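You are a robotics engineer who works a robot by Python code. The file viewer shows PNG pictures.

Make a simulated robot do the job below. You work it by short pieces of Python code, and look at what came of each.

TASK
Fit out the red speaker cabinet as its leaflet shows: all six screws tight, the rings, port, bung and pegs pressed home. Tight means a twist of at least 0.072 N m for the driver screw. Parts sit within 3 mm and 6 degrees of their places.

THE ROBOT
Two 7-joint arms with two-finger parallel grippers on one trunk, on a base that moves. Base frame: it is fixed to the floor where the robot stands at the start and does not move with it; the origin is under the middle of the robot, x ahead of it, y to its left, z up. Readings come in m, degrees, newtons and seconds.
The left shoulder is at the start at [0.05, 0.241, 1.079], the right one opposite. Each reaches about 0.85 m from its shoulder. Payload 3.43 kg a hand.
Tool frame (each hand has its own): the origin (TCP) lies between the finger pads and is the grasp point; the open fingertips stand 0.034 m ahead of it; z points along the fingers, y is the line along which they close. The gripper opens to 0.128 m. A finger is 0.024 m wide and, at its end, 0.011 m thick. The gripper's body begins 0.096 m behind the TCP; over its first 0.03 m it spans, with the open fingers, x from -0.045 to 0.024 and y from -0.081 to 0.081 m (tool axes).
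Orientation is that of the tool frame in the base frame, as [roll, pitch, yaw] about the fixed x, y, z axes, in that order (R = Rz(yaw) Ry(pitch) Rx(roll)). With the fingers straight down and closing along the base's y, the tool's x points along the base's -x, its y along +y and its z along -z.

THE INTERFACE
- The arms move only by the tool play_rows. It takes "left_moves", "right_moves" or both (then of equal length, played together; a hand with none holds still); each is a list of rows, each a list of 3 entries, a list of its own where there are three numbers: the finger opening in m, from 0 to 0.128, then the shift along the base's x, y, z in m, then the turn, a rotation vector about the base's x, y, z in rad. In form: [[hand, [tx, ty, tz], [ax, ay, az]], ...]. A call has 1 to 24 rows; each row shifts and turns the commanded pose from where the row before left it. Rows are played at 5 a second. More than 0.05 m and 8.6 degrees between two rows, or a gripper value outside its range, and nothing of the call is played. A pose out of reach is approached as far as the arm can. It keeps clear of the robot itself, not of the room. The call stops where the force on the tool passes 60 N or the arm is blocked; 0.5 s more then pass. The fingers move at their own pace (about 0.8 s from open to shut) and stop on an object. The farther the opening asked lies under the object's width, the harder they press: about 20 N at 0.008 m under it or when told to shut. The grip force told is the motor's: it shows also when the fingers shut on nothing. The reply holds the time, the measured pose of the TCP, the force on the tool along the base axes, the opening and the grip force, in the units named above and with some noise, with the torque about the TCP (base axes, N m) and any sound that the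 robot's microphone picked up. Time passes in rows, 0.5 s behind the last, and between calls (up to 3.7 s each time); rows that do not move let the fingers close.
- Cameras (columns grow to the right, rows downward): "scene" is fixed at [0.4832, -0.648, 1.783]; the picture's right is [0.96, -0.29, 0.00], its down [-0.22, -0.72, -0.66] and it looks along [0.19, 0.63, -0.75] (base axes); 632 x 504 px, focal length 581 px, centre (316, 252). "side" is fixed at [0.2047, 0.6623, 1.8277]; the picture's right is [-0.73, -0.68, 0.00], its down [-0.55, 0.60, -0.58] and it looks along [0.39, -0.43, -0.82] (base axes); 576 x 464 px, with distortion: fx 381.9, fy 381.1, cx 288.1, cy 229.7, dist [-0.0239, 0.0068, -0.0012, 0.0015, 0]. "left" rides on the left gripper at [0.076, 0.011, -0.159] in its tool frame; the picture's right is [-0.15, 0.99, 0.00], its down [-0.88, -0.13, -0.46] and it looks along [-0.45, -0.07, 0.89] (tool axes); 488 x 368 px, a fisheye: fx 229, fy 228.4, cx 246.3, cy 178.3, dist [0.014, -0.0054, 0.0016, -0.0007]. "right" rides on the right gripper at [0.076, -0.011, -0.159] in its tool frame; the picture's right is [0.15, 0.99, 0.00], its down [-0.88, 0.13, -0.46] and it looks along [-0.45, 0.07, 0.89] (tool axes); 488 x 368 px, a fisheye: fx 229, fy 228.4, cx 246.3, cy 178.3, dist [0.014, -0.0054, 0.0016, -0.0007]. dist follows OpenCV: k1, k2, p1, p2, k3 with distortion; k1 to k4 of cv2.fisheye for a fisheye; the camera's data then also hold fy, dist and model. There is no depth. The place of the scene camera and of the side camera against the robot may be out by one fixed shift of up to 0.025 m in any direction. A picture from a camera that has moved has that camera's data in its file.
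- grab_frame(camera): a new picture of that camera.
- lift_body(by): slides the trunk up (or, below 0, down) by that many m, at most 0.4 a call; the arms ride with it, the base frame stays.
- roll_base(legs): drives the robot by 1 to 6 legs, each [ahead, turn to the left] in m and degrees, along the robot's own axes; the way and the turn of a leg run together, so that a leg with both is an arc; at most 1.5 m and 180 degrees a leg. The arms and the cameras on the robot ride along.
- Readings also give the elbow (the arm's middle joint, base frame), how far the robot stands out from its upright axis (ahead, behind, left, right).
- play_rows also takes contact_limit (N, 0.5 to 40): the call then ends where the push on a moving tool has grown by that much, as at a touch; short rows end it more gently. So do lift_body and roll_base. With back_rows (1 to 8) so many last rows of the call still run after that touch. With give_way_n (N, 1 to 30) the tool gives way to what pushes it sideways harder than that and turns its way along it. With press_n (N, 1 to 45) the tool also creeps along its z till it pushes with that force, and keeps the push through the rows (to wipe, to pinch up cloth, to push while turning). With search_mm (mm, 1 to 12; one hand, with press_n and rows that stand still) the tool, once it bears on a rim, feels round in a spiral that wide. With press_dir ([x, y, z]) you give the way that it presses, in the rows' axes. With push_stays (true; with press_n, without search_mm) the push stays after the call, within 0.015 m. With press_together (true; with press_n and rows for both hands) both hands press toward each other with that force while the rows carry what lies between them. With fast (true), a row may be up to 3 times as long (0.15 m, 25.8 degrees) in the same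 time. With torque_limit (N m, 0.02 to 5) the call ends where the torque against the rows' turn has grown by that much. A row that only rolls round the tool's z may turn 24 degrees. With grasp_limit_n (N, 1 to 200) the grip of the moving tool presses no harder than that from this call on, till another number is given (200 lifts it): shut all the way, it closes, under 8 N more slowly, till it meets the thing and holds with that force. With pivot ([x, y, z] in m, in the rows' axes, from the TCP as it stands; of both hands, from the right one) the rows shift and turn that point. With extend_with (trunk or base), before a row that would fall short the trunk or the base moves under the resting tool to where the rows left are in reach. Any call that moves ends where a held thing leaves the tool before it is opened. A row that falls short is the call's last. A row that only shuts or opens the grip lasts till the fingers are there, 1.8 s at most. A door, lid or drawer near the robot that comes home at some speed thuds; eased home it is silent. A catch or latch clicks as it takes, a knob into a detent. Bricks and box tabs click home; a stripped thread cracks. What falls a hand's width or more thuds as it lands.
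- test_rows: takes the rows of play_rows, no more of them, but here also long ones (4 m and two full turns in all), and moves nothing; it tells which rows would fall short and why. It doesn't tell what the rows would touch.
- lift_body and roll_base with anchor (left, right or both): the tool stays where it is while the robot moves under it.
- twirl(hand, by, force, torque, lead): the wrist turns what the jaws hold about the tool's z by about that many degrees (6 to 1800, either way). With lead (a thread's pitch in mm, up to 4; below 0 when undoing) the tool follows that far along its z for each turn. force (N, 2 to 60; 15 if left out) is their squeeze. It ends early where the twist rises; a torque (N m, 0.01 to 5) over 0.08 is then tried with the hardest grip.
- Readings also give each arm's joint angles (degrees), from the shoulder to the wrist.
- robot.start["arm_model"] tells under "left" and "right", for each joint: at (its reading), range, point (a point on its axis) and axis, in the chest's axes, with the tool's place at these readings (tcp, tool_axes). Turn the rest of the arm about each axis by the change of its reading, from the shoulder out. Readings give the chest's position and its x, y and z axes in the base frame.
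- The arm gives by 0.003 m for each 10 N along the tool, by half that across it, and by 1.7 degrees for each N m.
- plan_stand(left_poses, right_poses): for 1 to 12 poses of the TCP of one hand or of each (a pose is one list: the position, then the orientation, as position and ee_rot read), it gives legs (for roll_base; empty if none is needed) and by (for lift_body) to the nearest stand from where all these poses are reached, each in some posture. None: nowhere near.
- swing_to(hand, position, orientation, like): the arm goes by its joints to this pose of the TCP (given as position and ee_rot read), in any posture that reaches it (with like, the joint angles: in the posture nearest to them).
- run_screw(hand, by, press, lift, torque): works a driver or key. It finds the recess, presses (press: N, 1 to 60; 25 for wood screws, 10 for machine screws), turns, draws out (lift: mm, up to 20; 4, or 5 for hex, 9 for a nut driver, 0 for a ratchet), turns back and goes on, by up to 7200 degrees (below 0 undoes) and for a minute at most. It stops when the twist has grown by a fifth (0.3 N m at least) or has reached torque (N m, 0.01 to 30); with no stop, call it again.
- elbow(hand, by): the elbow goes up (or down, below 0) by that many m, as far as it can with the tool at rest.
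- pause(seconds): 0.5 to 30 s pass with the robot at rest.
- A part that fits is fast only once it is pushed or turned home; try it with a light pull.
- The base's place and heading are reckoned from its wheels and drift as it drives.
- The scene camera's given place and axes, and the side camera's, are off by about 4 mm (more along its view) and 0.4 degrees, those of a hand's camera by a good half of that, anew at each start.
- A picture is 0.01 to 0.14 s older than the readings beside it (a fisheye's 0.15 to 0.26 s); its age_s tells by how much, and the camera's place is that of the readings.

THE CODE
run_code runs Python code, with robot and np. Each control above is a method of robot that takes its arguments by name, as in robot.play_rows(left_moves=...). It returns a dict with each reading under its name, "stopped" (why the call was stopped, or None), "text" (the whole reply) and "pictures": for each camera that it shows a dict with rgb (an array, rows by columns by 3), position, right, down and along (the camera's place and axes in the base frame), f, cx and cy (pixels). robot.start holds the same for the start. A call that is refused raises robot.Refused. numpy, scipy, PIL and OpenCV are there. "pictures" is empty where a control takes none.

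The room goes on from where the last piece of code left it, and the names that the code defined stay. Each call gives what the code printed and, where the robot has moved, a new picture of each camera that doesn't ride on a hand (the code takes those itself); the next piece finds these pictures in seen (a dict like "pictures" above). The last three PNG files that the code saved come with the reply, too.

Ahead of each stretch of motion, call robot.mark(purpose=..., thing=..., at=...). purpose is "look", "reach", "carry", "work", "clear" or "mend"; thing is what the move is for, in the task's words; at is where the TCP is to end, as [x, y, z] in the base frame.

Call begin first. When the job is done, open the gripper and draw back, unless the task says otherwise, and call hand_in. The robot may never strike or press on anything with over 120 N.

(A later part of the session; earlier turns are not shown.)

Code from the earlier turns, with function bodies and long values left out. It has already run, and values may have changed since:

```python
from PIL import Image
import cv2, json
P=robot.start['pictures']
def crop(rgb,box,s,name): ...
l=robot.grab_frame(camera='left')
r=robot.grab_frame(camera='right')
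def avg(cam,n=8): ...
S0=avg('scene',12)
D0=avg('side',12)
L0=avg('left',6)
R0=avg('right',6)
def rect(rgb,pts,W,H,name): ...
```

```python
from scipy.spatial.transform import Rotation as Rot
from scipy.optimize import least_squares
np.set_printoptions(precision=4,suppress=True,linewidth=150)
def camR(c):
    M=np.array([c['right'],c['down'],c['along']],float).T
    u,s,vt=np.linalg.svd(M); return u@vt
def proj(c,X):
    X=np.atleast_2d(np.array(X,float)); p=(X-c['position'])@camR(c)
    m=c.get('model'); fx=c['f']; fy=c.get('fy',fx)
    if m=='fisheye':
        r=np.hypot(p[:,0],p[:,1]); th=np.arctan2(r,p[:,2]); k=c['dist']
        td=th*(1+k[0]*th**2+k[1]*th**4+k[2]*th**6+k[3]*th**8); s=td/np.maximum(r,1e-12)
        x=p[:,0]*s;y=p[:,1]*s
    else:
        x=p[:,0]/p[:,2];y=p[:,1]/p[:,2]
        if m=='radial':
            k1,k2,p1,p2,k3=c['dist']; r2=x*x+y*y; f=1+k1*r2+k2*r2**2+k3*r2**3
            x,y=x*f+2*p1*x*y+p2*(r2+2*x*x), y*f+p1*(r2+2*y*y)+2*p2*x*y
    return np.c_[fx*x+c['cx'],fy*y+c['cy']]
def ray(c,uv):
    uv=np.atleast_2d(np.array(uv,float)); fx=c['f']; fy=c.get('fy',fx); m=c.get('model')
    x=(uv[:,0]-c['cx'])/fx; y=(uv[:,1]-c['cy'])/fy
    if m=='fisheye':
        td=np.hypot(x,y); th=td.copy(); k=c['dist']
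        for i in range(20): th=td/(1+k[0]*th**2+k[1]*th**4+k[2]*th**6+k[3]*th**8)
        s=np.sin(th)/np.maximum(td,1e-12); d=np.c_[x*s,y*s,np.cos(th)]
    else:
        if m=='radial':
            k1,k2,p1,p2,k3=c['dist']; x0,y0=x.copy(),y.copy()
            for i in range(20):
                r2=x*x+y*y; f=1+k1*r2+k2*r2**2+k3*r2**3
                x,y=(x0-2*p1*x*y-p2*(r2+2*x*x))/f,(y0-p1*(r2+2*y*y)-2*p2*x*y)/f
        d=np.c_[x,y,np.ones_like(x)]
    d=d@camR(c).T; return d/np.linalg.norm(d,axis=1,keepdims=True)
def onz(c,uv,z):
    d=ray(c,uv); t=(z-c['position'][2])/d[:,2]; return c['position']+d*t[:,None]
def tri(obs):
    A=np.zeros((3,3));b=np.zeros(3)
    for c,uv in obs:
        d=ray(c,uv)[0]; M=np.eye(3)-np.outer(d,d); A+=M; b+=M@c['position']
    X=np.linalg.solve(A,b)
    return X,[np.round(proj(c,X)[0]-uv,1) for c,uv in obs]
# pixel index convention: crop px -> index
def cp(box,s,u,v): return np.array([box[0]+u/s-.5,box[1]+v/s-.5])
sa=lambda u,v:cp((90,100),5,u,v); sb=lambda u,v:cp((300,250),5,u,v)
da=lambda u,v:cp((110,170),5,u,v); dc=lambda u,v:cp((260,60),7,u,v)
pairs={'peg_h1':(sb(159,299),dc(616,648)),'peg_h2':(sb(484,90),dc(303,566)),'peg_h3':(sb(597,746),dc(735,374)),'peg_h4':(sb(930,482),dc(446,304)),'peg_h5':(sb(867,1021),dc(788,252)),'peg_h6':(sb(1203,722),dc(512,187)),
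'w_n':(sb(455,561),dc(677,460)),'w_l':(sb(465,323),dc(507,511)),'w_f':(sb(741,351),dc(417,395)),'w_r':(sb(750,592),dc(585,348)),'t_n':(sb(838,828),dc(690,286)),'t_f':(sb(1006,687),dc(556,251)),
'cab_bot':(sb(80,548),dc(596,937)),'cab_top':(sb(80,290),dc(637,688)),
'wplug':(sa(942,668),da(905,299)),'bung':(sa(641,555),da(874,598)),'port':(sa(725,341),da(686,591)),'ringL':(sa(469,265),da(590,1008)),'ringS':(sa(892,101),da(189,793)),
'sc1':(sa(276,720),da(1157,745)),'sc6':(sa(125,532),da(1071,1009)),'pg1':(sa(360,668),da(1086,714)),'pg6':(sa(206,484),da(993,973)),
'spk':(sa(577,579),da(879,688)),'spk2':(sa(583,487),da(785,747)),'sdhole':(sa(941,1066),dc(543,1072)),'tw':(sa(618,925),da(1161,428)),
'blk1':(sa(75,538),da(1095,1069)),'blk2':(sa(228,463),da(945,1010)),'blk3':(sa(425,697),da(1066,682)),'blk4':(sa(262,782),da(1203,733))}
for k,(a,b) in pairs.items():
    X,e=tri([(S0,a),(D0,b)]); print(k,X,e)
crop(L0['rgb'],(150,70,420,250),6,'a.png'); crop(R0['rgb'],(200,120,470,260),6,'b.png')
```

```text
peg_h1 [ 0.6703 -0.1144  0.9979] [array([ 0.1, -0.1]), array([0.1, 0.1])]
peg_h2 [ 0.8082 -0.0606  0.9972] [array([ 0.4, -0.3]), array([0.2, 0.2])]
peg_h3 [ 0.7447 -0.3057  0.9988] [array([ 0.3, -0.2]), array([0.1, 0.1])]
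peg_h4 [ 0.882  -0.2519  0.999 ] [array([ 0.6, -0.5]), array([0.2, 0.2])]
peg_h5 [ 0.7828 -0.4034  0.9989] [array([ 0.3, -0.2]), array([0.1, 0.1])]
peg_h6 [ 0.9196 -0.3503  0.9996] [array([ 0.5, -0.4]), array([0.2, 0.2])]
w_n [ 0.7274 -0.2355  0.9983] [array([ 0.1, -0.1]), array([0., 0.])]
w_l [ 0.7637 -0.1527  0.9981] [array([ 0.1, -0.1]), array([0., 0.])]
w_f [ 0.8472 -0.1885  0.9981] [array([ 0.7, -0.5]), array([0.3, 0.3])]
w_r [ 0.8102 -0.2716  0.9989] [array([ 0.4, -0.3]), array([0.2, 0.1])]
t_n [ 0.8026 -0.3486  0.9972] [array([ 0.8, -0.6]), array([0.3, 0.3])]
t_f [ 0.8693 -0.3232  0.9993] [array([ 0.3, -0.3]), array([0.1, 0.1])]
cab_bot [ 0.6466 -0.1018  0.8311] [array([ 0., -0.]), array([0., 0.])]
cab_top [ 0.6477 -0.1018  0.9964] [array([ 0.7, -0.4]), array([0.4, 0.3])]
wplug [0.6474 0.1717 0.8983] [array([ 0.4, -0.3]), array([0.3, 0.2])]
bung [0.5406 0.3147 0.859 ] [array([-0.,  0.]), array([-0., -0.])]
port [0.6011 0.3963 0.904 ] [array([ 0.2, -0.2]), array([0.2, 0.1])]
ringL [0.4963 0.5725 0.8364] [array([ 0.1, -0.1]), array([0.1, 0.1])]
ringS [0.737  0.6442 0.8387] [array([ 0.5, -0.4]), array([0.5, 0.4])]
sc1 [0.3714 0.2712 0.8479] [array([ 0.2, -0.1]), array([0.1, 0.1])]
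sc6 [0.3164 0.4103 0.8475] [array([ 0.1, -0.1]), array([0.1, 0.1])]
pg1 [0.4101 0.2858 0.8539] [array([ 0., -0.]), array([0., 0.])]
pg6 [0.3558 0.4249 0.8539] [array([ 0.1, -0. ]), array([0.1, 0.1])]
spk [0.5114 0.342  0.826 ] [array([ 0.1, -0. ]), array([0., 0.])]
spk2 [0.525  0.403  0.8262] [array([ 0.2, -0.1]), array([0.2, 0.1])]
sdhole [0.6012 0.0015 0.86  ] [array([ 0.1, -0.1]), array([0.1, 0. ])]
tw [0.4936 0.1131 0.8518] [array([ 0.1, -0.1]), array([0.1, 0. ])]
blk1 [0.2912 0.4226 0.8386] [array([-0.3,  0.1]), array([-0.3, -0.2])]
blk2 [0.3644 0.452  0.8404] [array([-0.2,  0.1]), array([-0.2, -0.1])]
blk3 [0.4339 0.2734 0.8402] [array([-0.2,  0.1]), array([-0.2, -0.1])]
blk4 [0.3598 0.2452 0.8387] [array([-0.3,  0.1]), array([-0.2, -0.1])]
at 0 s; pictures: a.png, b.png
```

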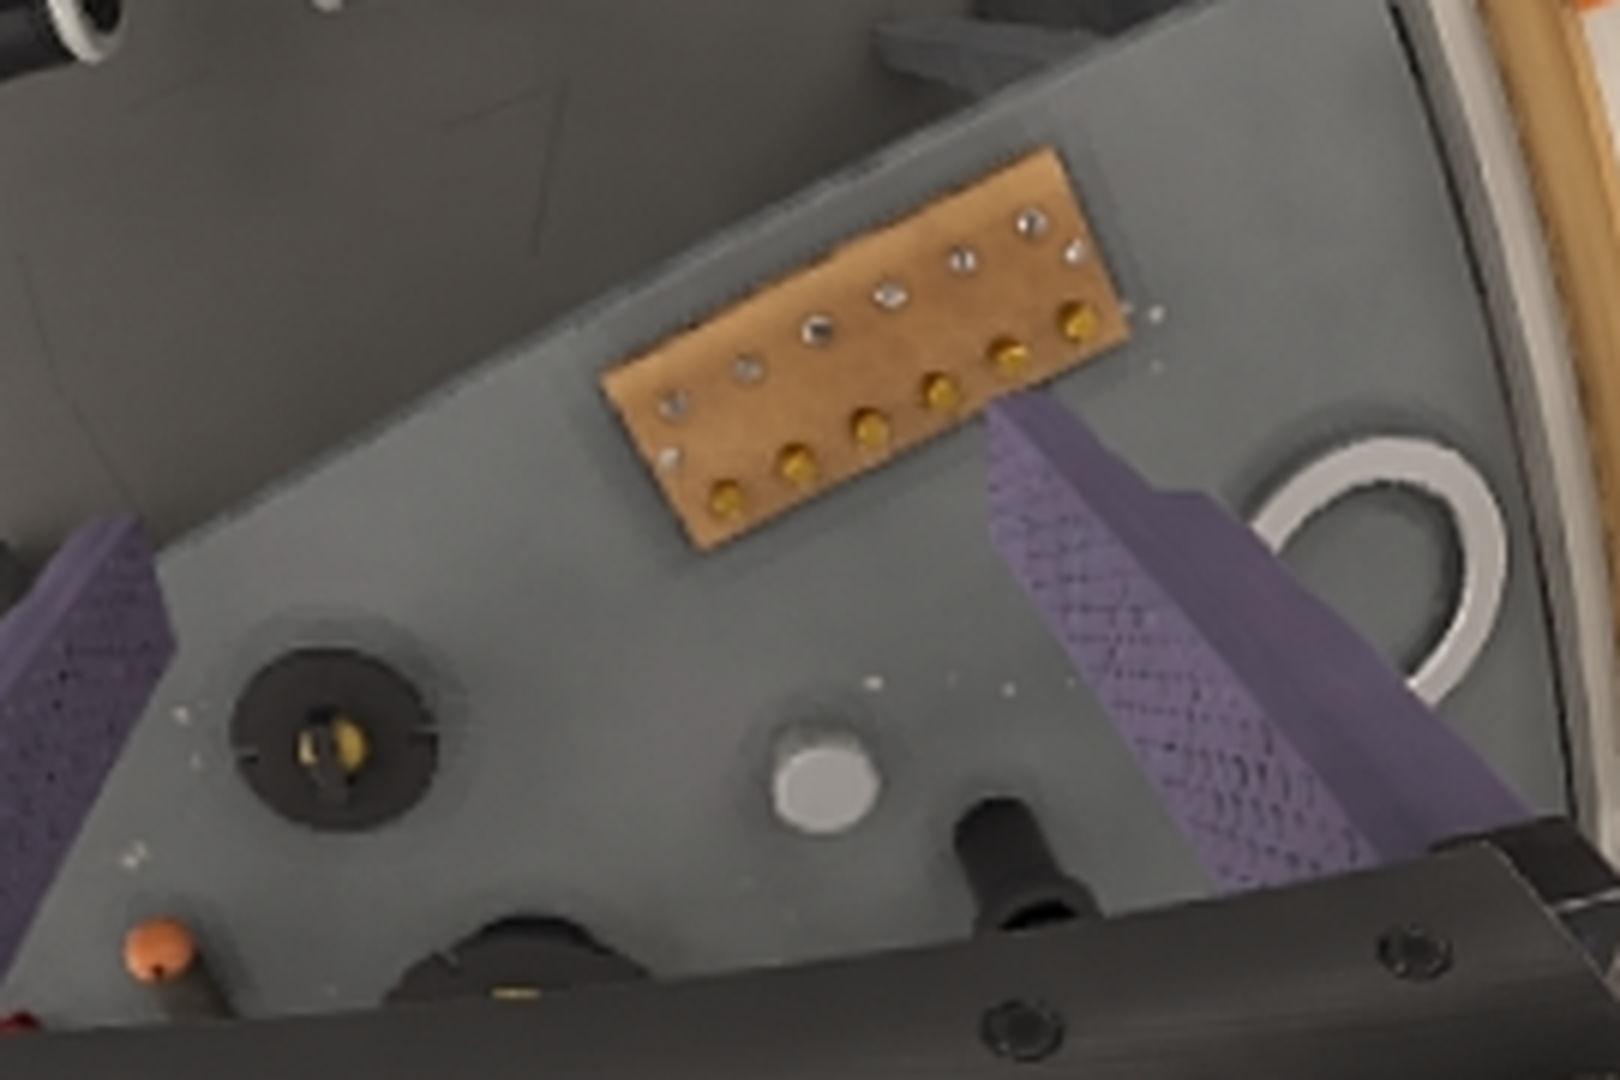

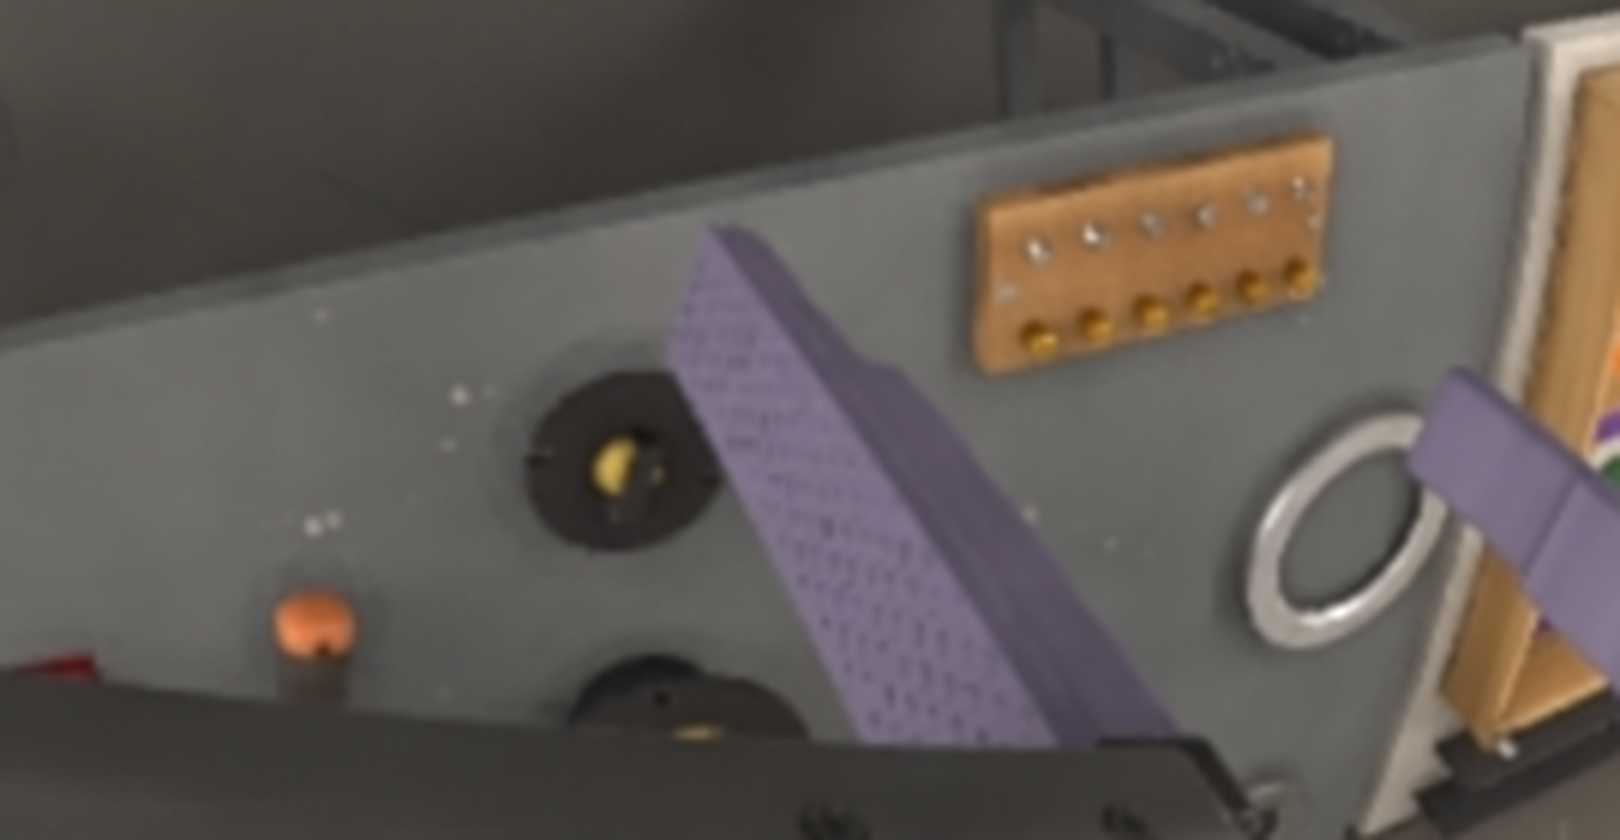

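```python
la=lambda u,v:cp((150,70),6,u,v); ra=lambda u,v:cp((200,120),6,u,v)
hp={'sc1':(la(675,404),ra(1038,247)),'sc6':(la(1031,221),ra(1300,187)),'pg1':(la(726,499),ra(1042,342)),'pg6':(la(1079,323),ra(1301,276)),'spk':(la(874,683),ra(1031,515)),'spk2':(la(1009,689),ra(1110,542)),'sdhole':(la(158,969),ra(324,649)),'tw':(la(335,741),ra(628,460)),
'blk1':(la(1052,148),ra(1335,137)),'blk2':(la(1131,331),ra(1321,295)),'blk3':(la(704,552),ra(990,376)),'blk4':(la(602,380),ra(987,207))}
for k,(a,b) in hp.items():
    X,e=tri([(L0,a),(R0,b)]); Y,_=tri([(S0,pairs[k][0]),(D0,pairs[k][1])]); print(k,X,e,X-Y)
```

```text
sc1 [0.367  0.2562 0.8407] [array([-0. , -0.3]), array([-0. ,  0.2])] [-0.0044 -0.015  -0.0071]
sc6 [0.3139 0.3983 0.8337] [array([-0. , -0.2]), array([-0. ,  0.2])] [-0.0026 -0.012  -0.0138]
pg1 [0.4054 0.2705 0.8483] [array([0. , 0.1]), array([ 0. , -0.1])] [-0.0048 -0.0152 -0.0056]
pg6 [0.3532 0.4131 0.8417] [array([-0. , -0.3]), array([-0. ,  0.2])] [-0.0026 -0.0118 -0.0123]
spk [0.5078 0.3271 0.8209] [array([-0. , -0.2]), array([-0. ,  0.2])] [-0.0036 -0.0149 -0.0051]
spk2 [0.5211 0.3883 0.8179] [array([-0.1, -0.4]), array([-0. ,  0.4])] [-0.0039 -0.0147 -0.0083]
sdhole [ 0.594  -0.0124  0.8569] [array([0. , 0.2]), array([ 0. , -0.3])] [-0.0072 -0.0139 -0.0031]
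tw [0.489  0.099  0.8452] [array([-0. , -0.2]), array([-0. ,  0.2])] [-0.0046 -0.0141 -0.0066]
blk1 [0.2863 0.4078 0.8353] [array([-0. , -0.3]), array([-0.1,  0.2])] [-0.0049 -0.0148 -0.0033]
blk2 [0.3604 0.4363 0.8374] [array([0. , 0.1]), array([ 0. , -0.1])] [-0.004  -0.0158 -0.003 ]
blk3 [0.4312 0.2603 0.8349] [array([-0. , -0.1]), array([-0. ,  0.1])] [-0.0027 -0.0131 -0.0053]
blk4 [0.3568 0.2303 0.8316] [array([-0. , -0.1]), array([-0. ,  0.1])] [-0.0031 -0.0148 -0.0071]
at 0 s; pictures: none, as the robot has not moved
```

```python
SH=np.array([-0.004,-0.0145,-0.006])
def fix(c,sh=SH):
    d=dict(c); d['position']=np.array(c['position'])+sh; return d
S=fix(S0); D=fix(D0)
TH=np.radians(21.3); U=np.array([np.cos(TH),np.sin(TH),0]); V=np.array([-np.sin(TH),np.cos(TH),0]); Z=np.array([0,0,1.])
def b2w(u,v,z): return u*U+v*V+z*Z
def w2b(X): X=np.array(X); return np.stack([X@U,X@V,X@Z],-1)
def ortho(c,z,u0,u1,v0,v1,res):
    # rows: u decreasing downward ; columns: v decreasing to right
    us=np.arange(u1,u0,-res); vs=np.arange(v1,v0,-res)
    uu,vv=np.meshgrid(us,vs,indexing='ij')
    X=uu.reshape(-1,1)*U+vv.reshape(-1,1)*V+z*Z
    p=proj(c,X).reshape(len(us),len(vs),2).astype(np.float32)
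    return cv2.remap(c['rgb'],p[...,0],p[...,1],cv2.INTER_CUBIC)
def grid(im,u1,v1,res,step=0.1):
    im=im.copy(); H,W=im.shape[:2]
    for u in np.arange(np.floor(u1/step)*step,u1-H*res,-step):
        y=int(round((u1-u)/res)); cv2.line(im,(0,y),(W,y),(0,255,0),1); cv2.putText(im,'%.2f'%u,(2,y-2),0,.5,(255,255,0),1)
    for v in np.arange(np.floor(v1/step)*step,v1-W*res,-step):
        x=int(round((v1-v)/res)); cv2.line(im,(x,0),(x,H),(0,255,0),1); cv2.putText(im,'%.2f'%v,(x+2,12),0,.5,(255,255,0),1)
    return im
Image.fromarray(grid(ortho(S,0.822,0.2,1.1,-0.9,0.6,0.001),1.1,0.6,0.001)).save('a.png')
Image.fromarray(grid(ortho(D,0.822,0.2,1.1,-0.9,0.6,0.001),1.1,0.6,0.001)).save('b.png')
im=np.hstack([cv2.resize(S0['rgb'][250:504,0:260],None,fx=3,fy=3,interpolation=cv2.INTER_CUBIC),cv2.resize(D0['rgb'][210:464,330:576],None,fx=3,fy=3,interpolation=cv2.INTER_CUBIC)]); Image.fromarray(im).save('c.png')
for k,(a,b) in pairs.items():
    X,e=tri([(S,a),(D,b)]); print(k,w2b(X))
```

```text
peg_h1 [ 0.574  -0.3621  0.9919]
peg_h2 [ 0.722  -0.3621  0.9912]
peg_h3 [ 0.5738 -0.5673  0.9928]
peg_h4 [ 0.7213 -0.5671  0.993 ]
peg_h5 [ 0.5738 -0.6723  0.9929]
peg_h6 [ 0.7205 -0.6725  0.9936]
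w_n [ 0.5832 -0.4957  0.9923]
w_l [ 0.6471 -0.4318  0.9921]
w_f [ 0.7119 -0.4954  0.9921]
w_r [ 0.6472 -0.5595  0.9929]
t_n [ 0.6121 -0.6283  0.9912]
t_f [ 0.6835 -0.629   0.9933]
cab_bot [ 0.5564 -0.3417  0.8251]
cab_top [ 0.5575 -0.3422  0.9904]
wplug [ 0.6565 -0.0873  0.8923]
bung [0.609  0.0848 0.853 ]
port [0.6949 0.1388 0.898 ]
ringL [0.6614 0.341  0.8304]
ringS [0.9117 0.3204 0.8327]
sc1 [0.4356 0.1057 0.8419]
sc6 [0.4348 0.2553 0.8415]
pg1 [0.4769 0.1052 0.8479]
pg6 [0.4768 0.2546 0.8479]
spk [0.5917 0.1208 0.82  ]
spk2 [0.6266 0.1727 0.8202]
sdhole [ 0.5517 -0.229   0.854 ]
tw [ 0.492  -0.086   0.8458]
blk1 [0.4158 0.2759 0.8326]
blk2 [0.4947 0.2767 0.8344]
blk3 [0.4946 0.0851 0.8342]
blk4 [0.4153 0.0857 0.8327]
at 0 s; pictures: a.png, b.png, c.png
```

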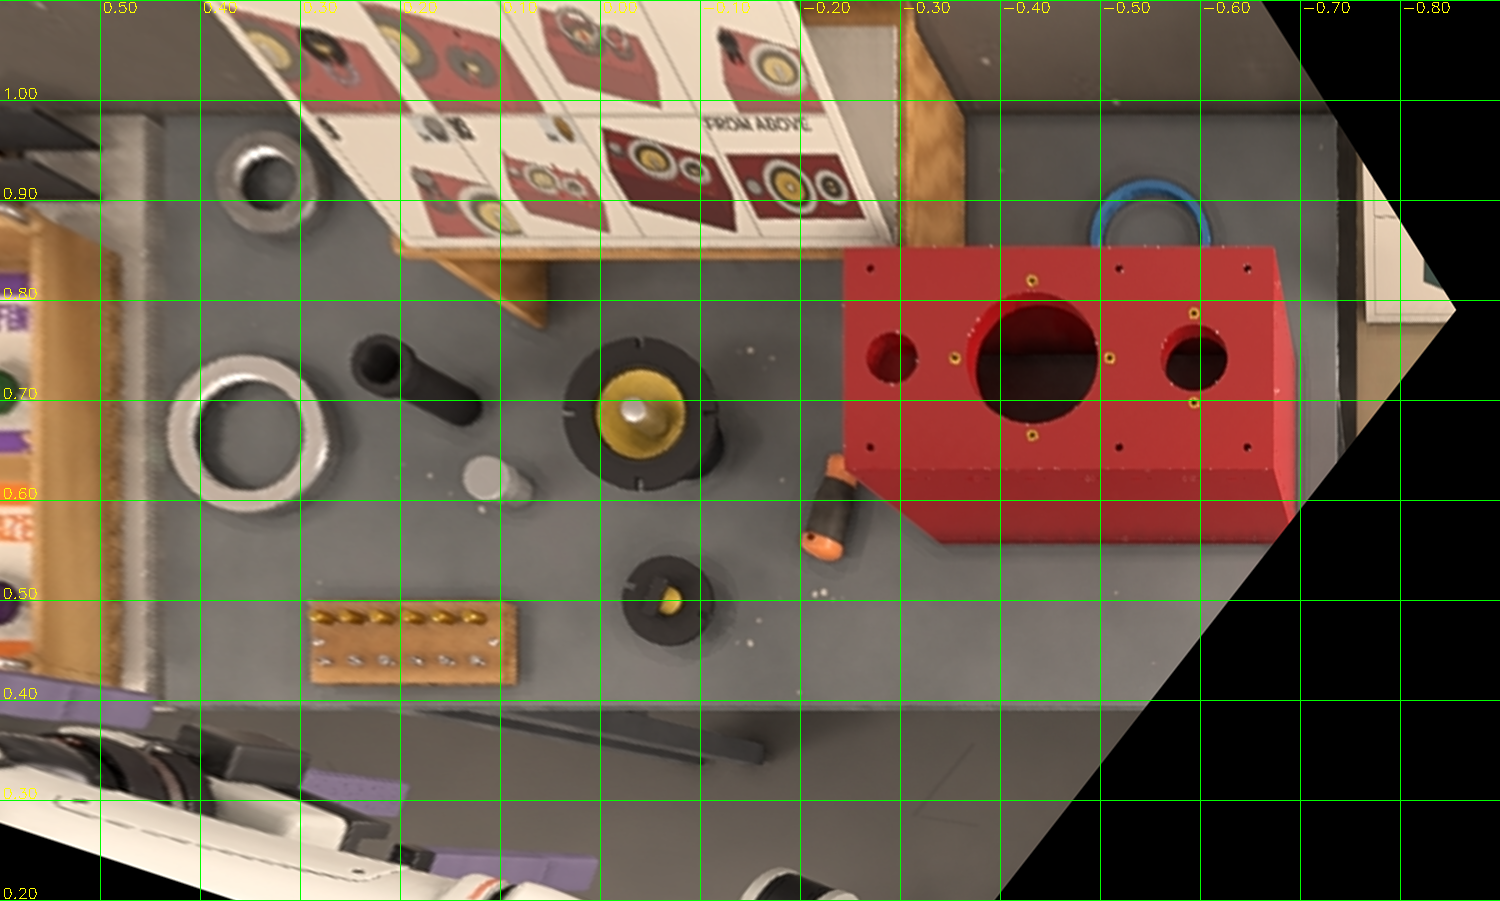

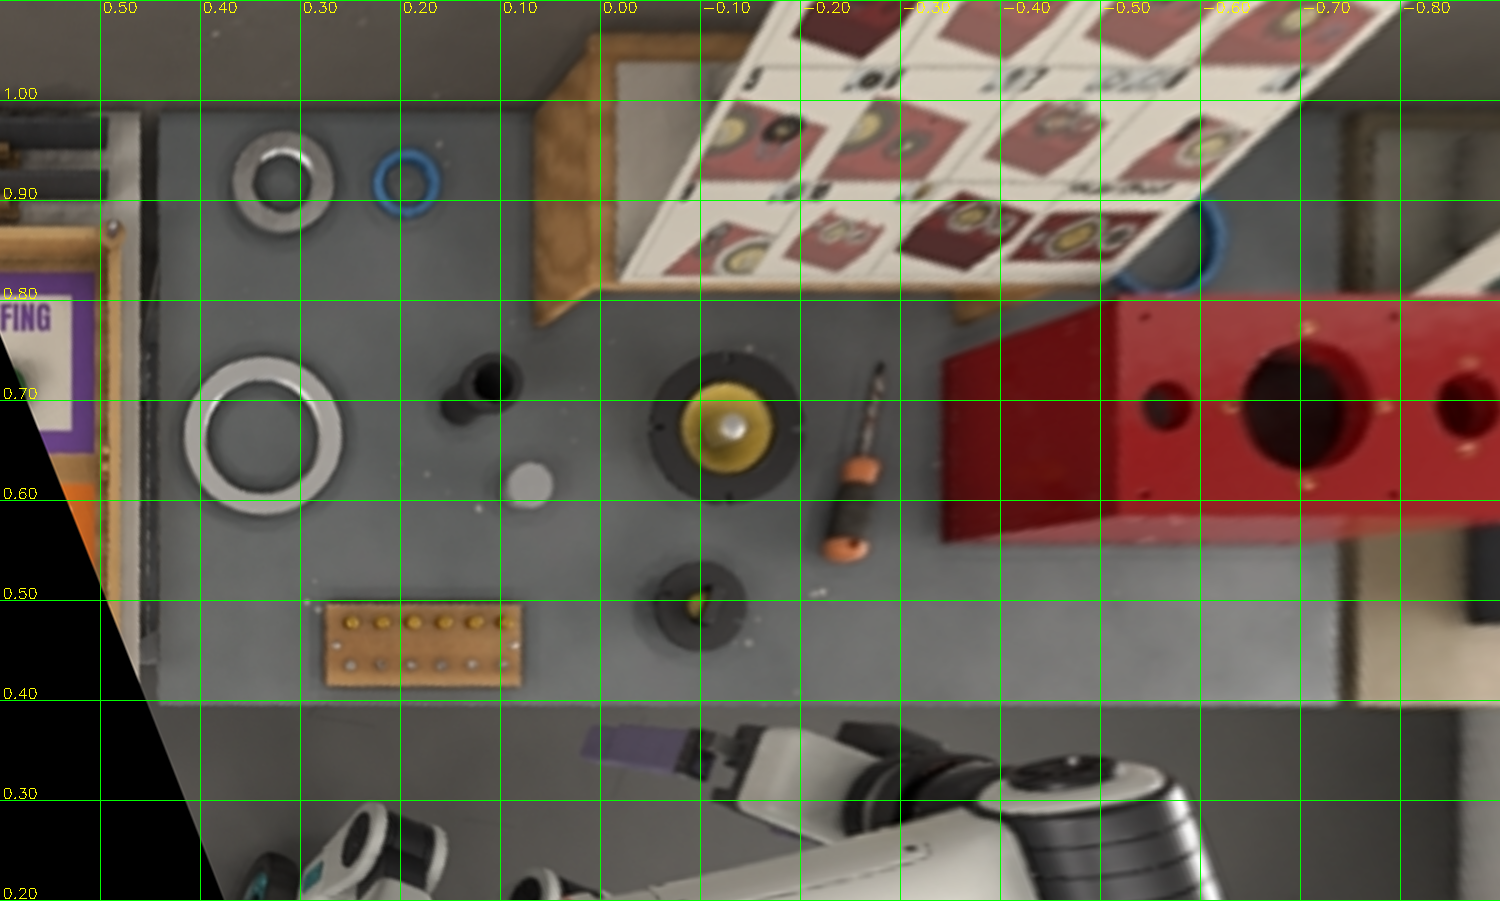

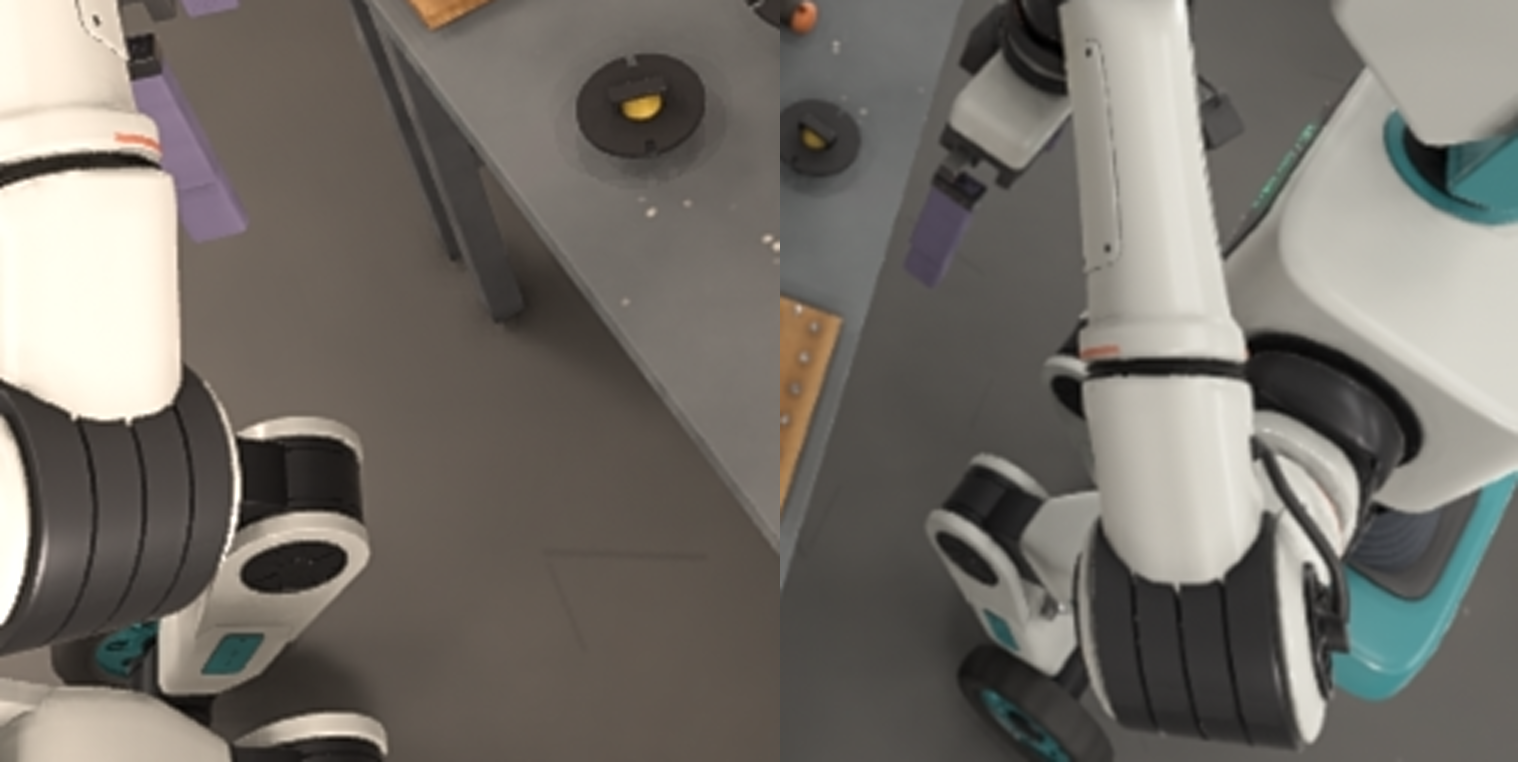

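```python
def orth2(cs,z,uc,vc,half,res=0.0004):
    ims=[]
    for c in cs:
        im=ortho(c,z,uc-half,uc+half,vc-half,vc+half,res)
        im=cv2.convertScaleAbs((im/255.)**0.7*255)
        ims.append(im)
    return np.hstack(ims)
def ticks(im,half,res,n):
    im=im.copy(); W=im.shape[1]//n; H=im.shape[0]
    for k in range(n):
        for d in np.arange(-half,half+1e-6,0.01):
            x=int(round((d+half)/res)); L=12 if abs(round(d/0.05)*0.05-d)<1e-6 else 5
            cv2.line(im,(k*W+x,H//2-L),(k*W+x,H//2+L),(0,255,0),1); cv2.line(im,(k*W+W//2-L,x),(k*W+W//2+L,x),(0,255,0),1)
    return im
def o2(cs,z,uc,vc,half,res): return ticks(orth2(cs,z,uc,vc,half,res),half,res,len(cs))
Image.fromarray(np.vstack([o2([S,D],0.875,0.6565,-0.0873,0.09,0.0003),o2([S,D],0.831,0.6614,0.341,0.09,0.0003)])).save('a.png')
Image.fromarray(np.vstack([o2([S,D,L0,R0],0.846,0.492,-0.086,0.06,0.0003),o2([S,D,L0,R0],0.898,0.695,0.139,0.06,0.0003),o2([S,D,L0,R0],0.853,0.609,0.085,0.06,0.0003)])).save('b.png')
Image.fromarray(np.vstack([o2([S,D],0.832,0.9117,0.3204,0.07,0.0003),o2([S,D],0.827,0.915,0.195,0.07,0.0003),o2([S,D],0.827,0.857,-0.555,0.07,0.0003)])).save('c.png')
for nm,a,b in [('kneeL',(855/2,125/2),((1578-976)/2,135/2)),('kneeR',(305/2,150/2),((1452-976)/2,110/2))]:
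    print(nm,tri([(L0,np.array(a)/np.array([2,1]) if nm=='kneeL' else np.array(a)),(R0,np.array(b))]))
```

```text
Traceback (most recent call last):
  File "code7", line 17, in <module>
    Image.fromarray(np.vstack([o2([S,D],0.875,0.6565,-0.0873,0.09,0.0003),o2([S,D],0.831,0.6614,0.341,0.09,0.0003)])).save('a.png')
                    ~~~~~~~~~^^^^^^^^^^^^^^^^^^^^^^^^^^^^^^^^^^^^^^^^^^^^^^^^^^^^^^^^^^^^^^^^^^^^^^^^^^^^^^^^^^^^^^^
ValueError: all the input array dimensions except for the concatenation axis must match exactly, but along dimension 1, the array at index 0 has size 1200 and the array at index 1 has size 1202
at 0 s; pictures: none, as the robot has not moved
```

```python
def ortho(c,z,u0,u1,v0,v1,res):
    us=u1-res*np.arange(int(round((u1-u0)/res))); vs=v1-res*np.arange(int(round((v1-v0)/res)))
    uu,vv=np.meshgrid(us,vs,indexing='ij')
    X=uu.reshape(-1,1)*U+vv.reshape(-1,1)*V+z*Z
    p=proj(c,X).reshape(len(us),len(vs),2).astype(np.float32)
    return cv2.remap(c['rgb'],p[...,0],p[...,1],cv2.INTER_CUBIC)
Image.fromarray(np.vstack([o2([S,D],0.875,0.6565,-0.0873,0.09,0.0003),o2([S,D],0.831,0.6614,0.341,0.09,0.0003)])).save('a.png')
Image.fromarray(np.vstack([o2([S,D,L0,R0],0.846,0.492,-0.086,0.06,0.0003),o2([S,D,L0,R0],0.898,0.695,0.139,0.06,0.0003),o2([S,D,L0,R0],0.853,0.609,0.085,0.06,0.0003)])).save('b.png')
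Image.fromarray(np.vstack([o2([S,D],0.832,0.9117,0.3204,0.07,0.0003),o2([S,D],0.827,0.915,0.195,0.07,0.0003),o2([S,D],0.827,0.857,-0.555,0.07,0.0003)])).save('c.png')
for nm,a,b in [('kneeL',(428/2,125/2),((1578-976)/2,135/2)),('kneeR',(305/2,150/2),((1452-976)/2,110/2))]:
    print(nm,tri([(L0,np.array(a)),(R0,np.array(b))]))
```

```text
kneeL (array([0.1673, 0.1226, 0.4018]), [array([0.1, 0.5]), array([ 0.1, -0.5])])
kneeR (array([ 0.1624, -0.1255,  0.4353]), [array([0.2, 0.7]), array([ 0.1, -0.8])])
at 0 s; pictures: a.png, b.png, c.png
```

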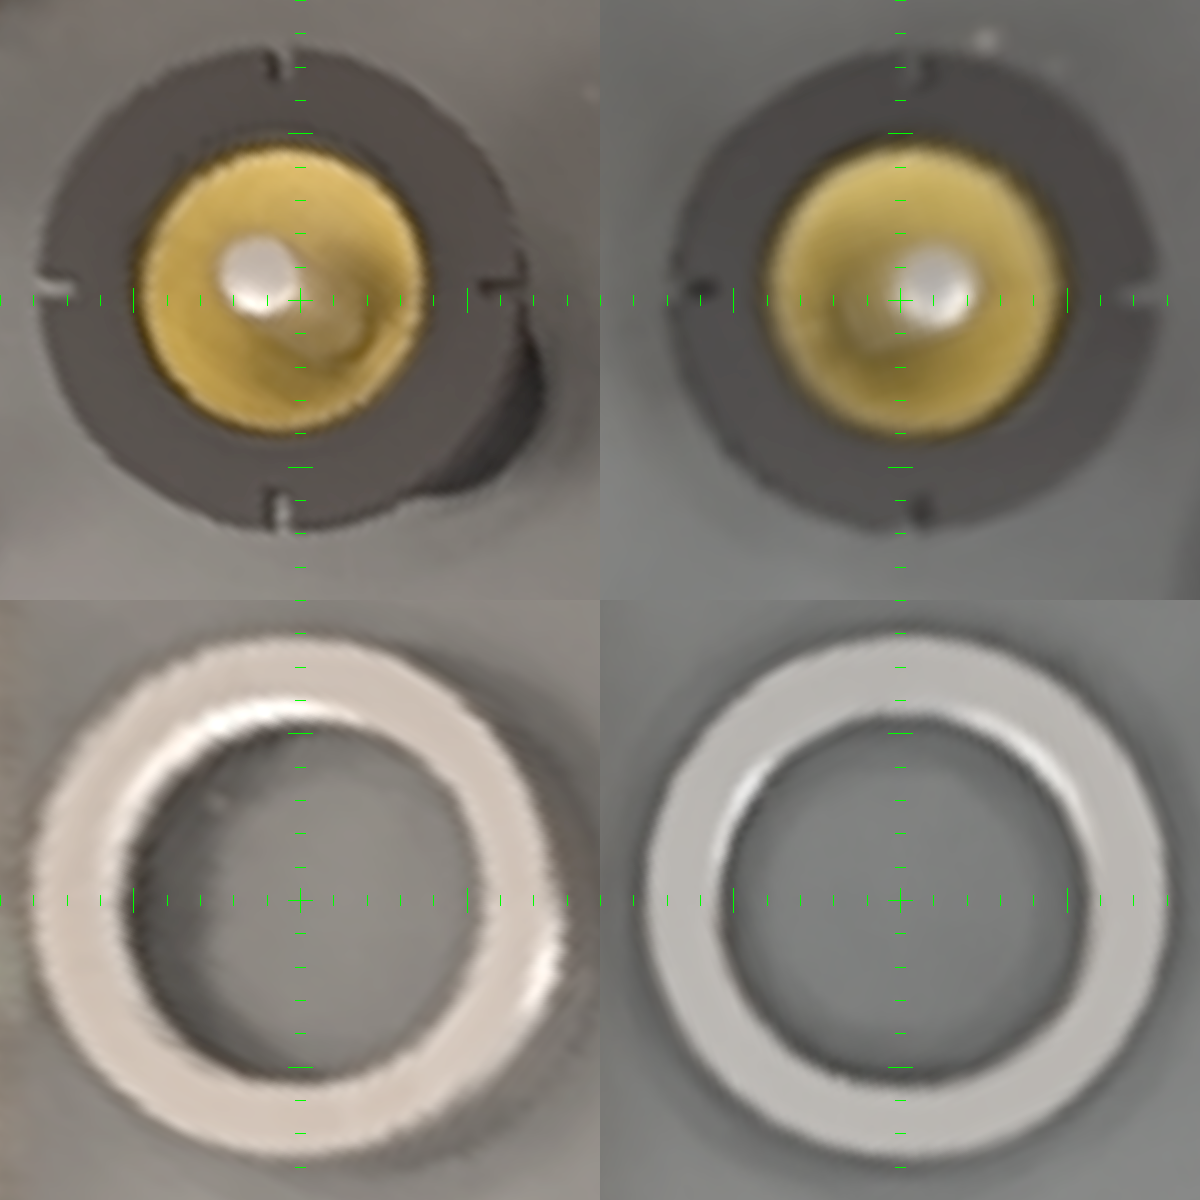

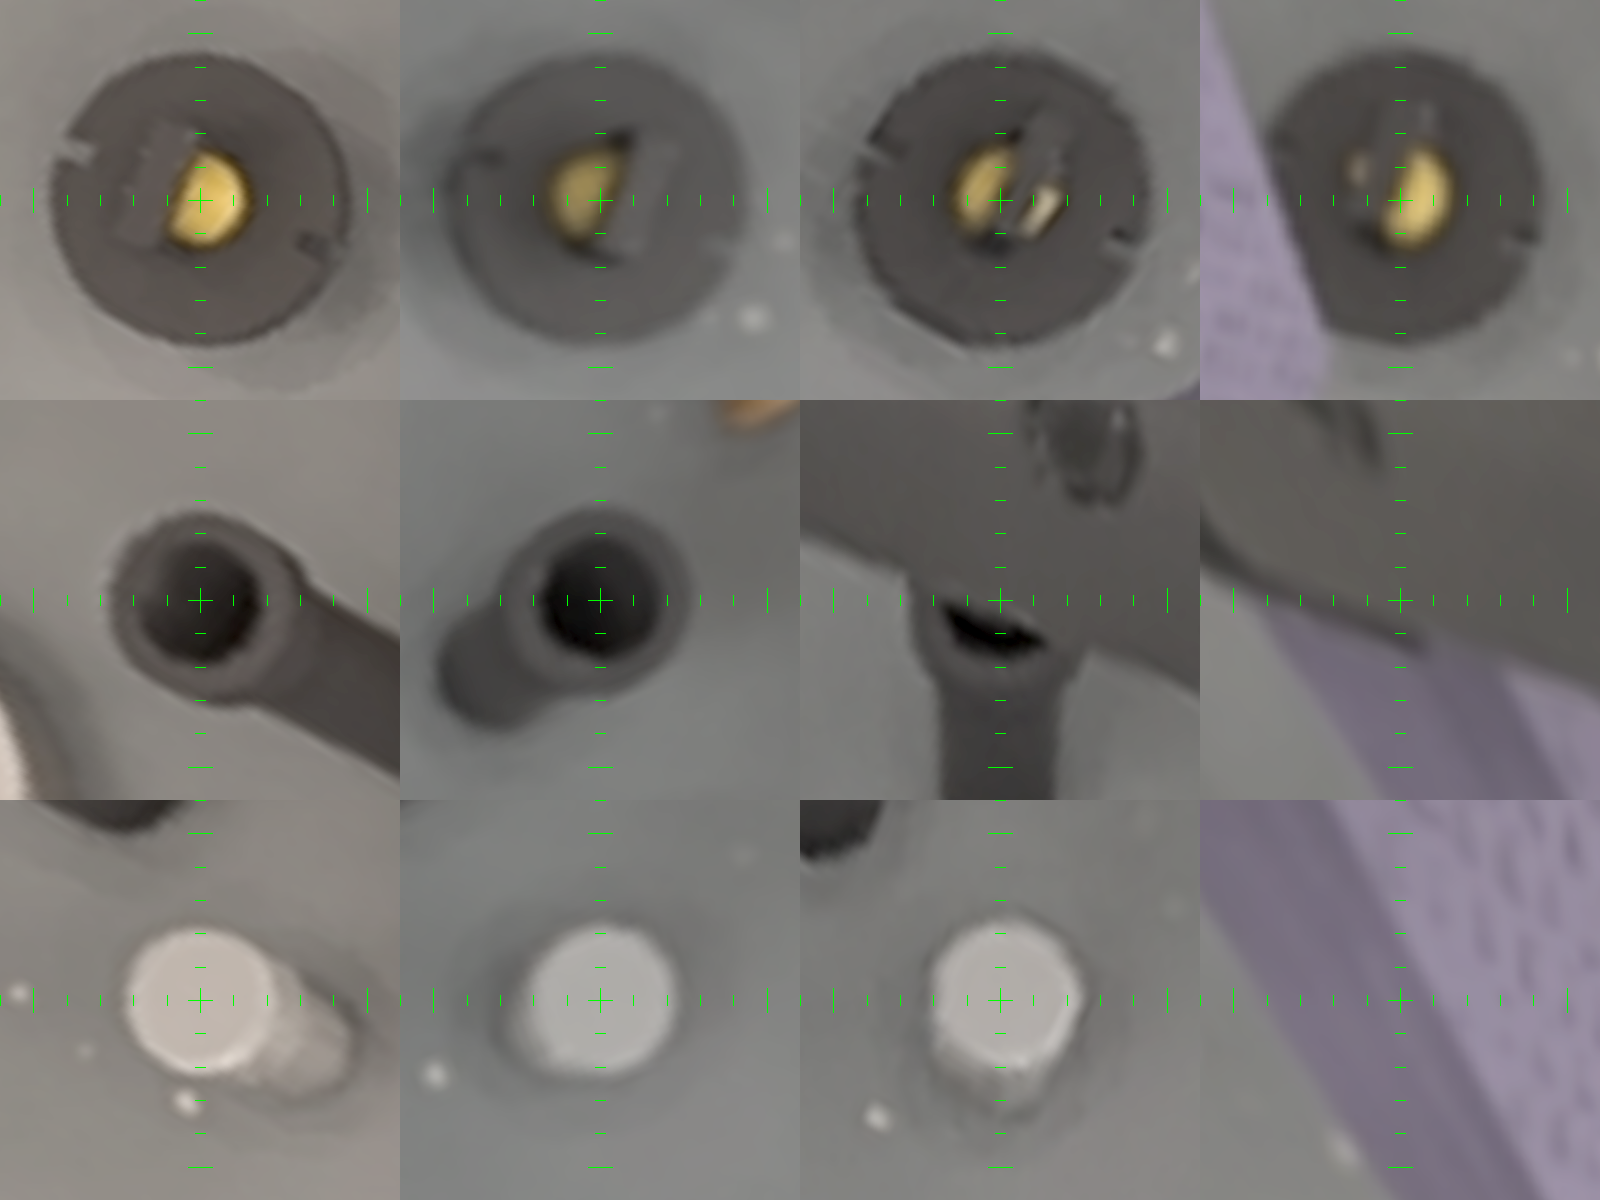

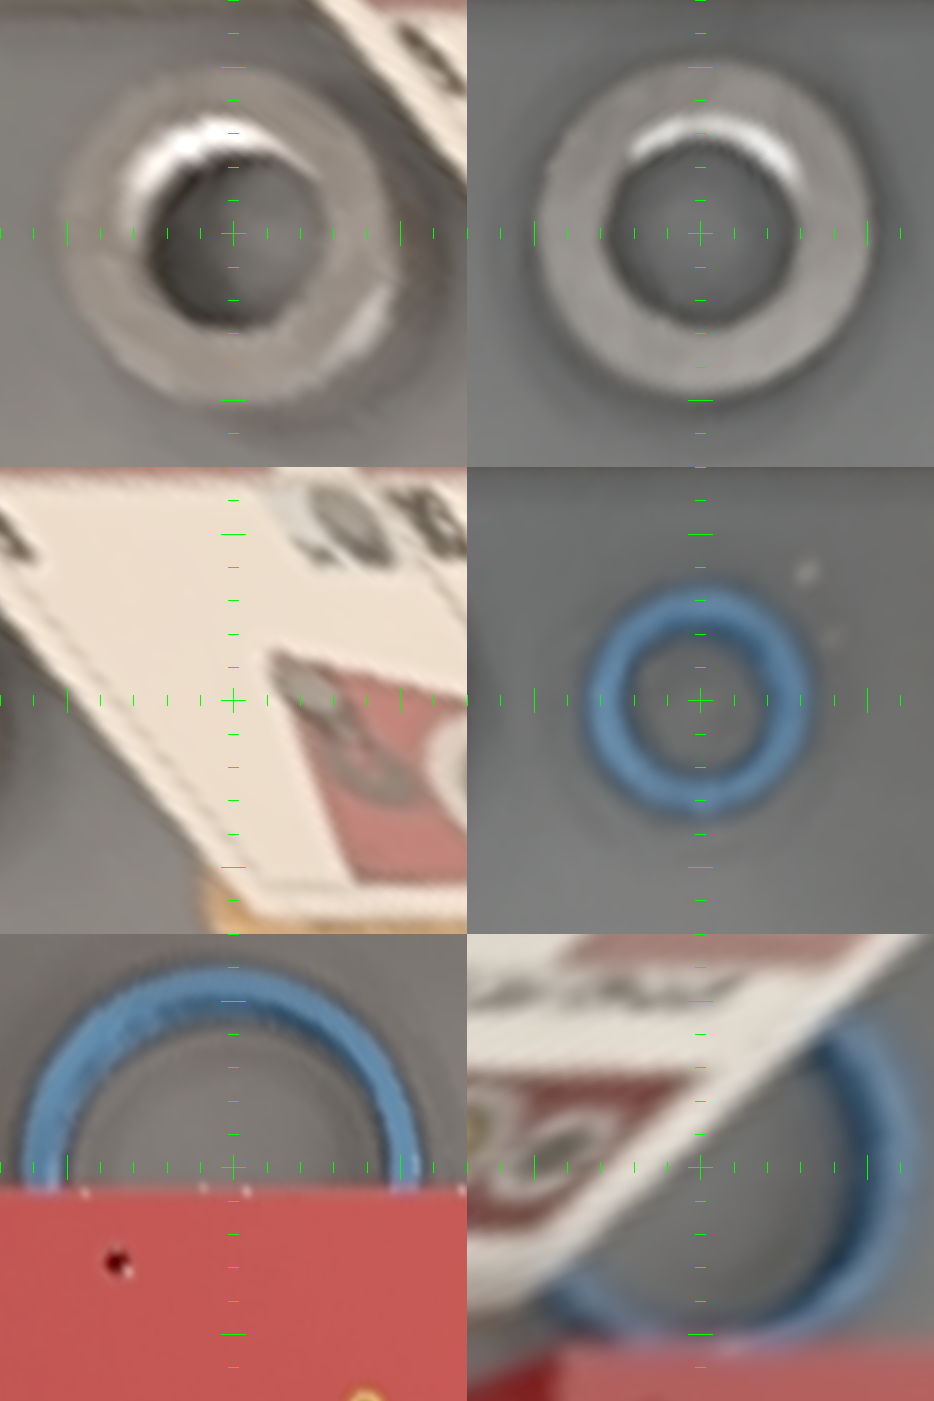

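```python
from scipy.ndimage import map_coordinates
def edgefit(c,z,uc,vc,r,w=0.004,chan=None,sign=0,angs=None,show=False):
    img=c['rgb'].astype(float); g=img@np.array(chan if chan is not None else [1/3]*3)
    angs=np.radians(np.arange(0,360,4) if angs is None else angs)
    for it in range(3):
        pts=[]
        rs=np.arange(r-w,r+w,0.0001)
        for a in angs:
            X=(uc+rs*np.cos(a))[:,None]*U+(vc+rs*np.sin(a))[:,None]*V+z*Z
            p=proj(c,X); val=map_coordinates(g,[p[:,1],p[:,0]],order=3,mode='nearest',prefilter=False)
            dv=np.gradient(val); dv=np.abs(dv) if sign==0 else dv*sign
            i=np.argmax(dv)
            if 0<i<len(rs)-1: pts.append((uc+rs[i]*np.cos(a),vc+rs[i]*np.sin(a)))
        pts=np.array(pts)
        f=least_squares(lambda q:np.hypot(pts[:,0]-q[0],pts[:,1]-q[1])-q[2],[uc,vc,r],loss='soft_l1',f_scale=0.0003)
        uc,vc,r=f.x
    return np.array([uc,vc,r,np.median(np.abs(f.fun))*1000,len(pts)])
for c in (S,D):
    print('woofer hole',edgefit(c,0.9925,0.6473,-0.4957,0.054,chan=[1,0.,0.],sign=1,angs=np.arange(130,330,3) if c is S else np.arange(30,200,3)))
    print('woofer holeG',edgefit(c,0.9925,0.6473,-0.4957,0.054,chan=[0,1.,0.],sign=1))
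    print('tw hole',edgefit(c,0.9925,0.6475,-0.6285,0.027,chan=[0,1.,0.],sign=1))
    print('port hole',edgefit(c,0.9925,0.6475,-0.380,0.021,chan=[0,1.,0.],sign=1))
Image.fromarray(grid(ortho(S,0.9925,0.54,0.76,-0.71,-0.32,0.00025),0.76,-0.32,0.00025,0.02)).save('a.png')
crop(S0['rgb'],(470,310,560,390),14,'b.png')
crop(D0['rgb'],(120,270,200,355),14,'c.png')
```

```text
woofer hole [ 0.6467 -0.4961  0.054   0.1072 67.    ]
woofer holeG [ 0.6468 -0.4961  0.054   0.1979 85.    ]
tw hole [ 0.6468 -0.629   0.0273  0.1018 85.    ]
port hole [ 0.6467 -0.3808  0.0209  0.1999 90.    ]
woofer hole [ 0.6474 -0.4939  0.0525  0.2068 57.    ]
woofer holeG [ 0.6481 -0.4956  0.0541  0.391  88.    ]
tw hole [ 0.6478 -0.6293  0.0268  0.3982 90.    ]
port hole [ 0.6479 -0.3794  0.0207  0.1989 90.    ]
at 0 s; pictures: a.png, b.png, c.png
```

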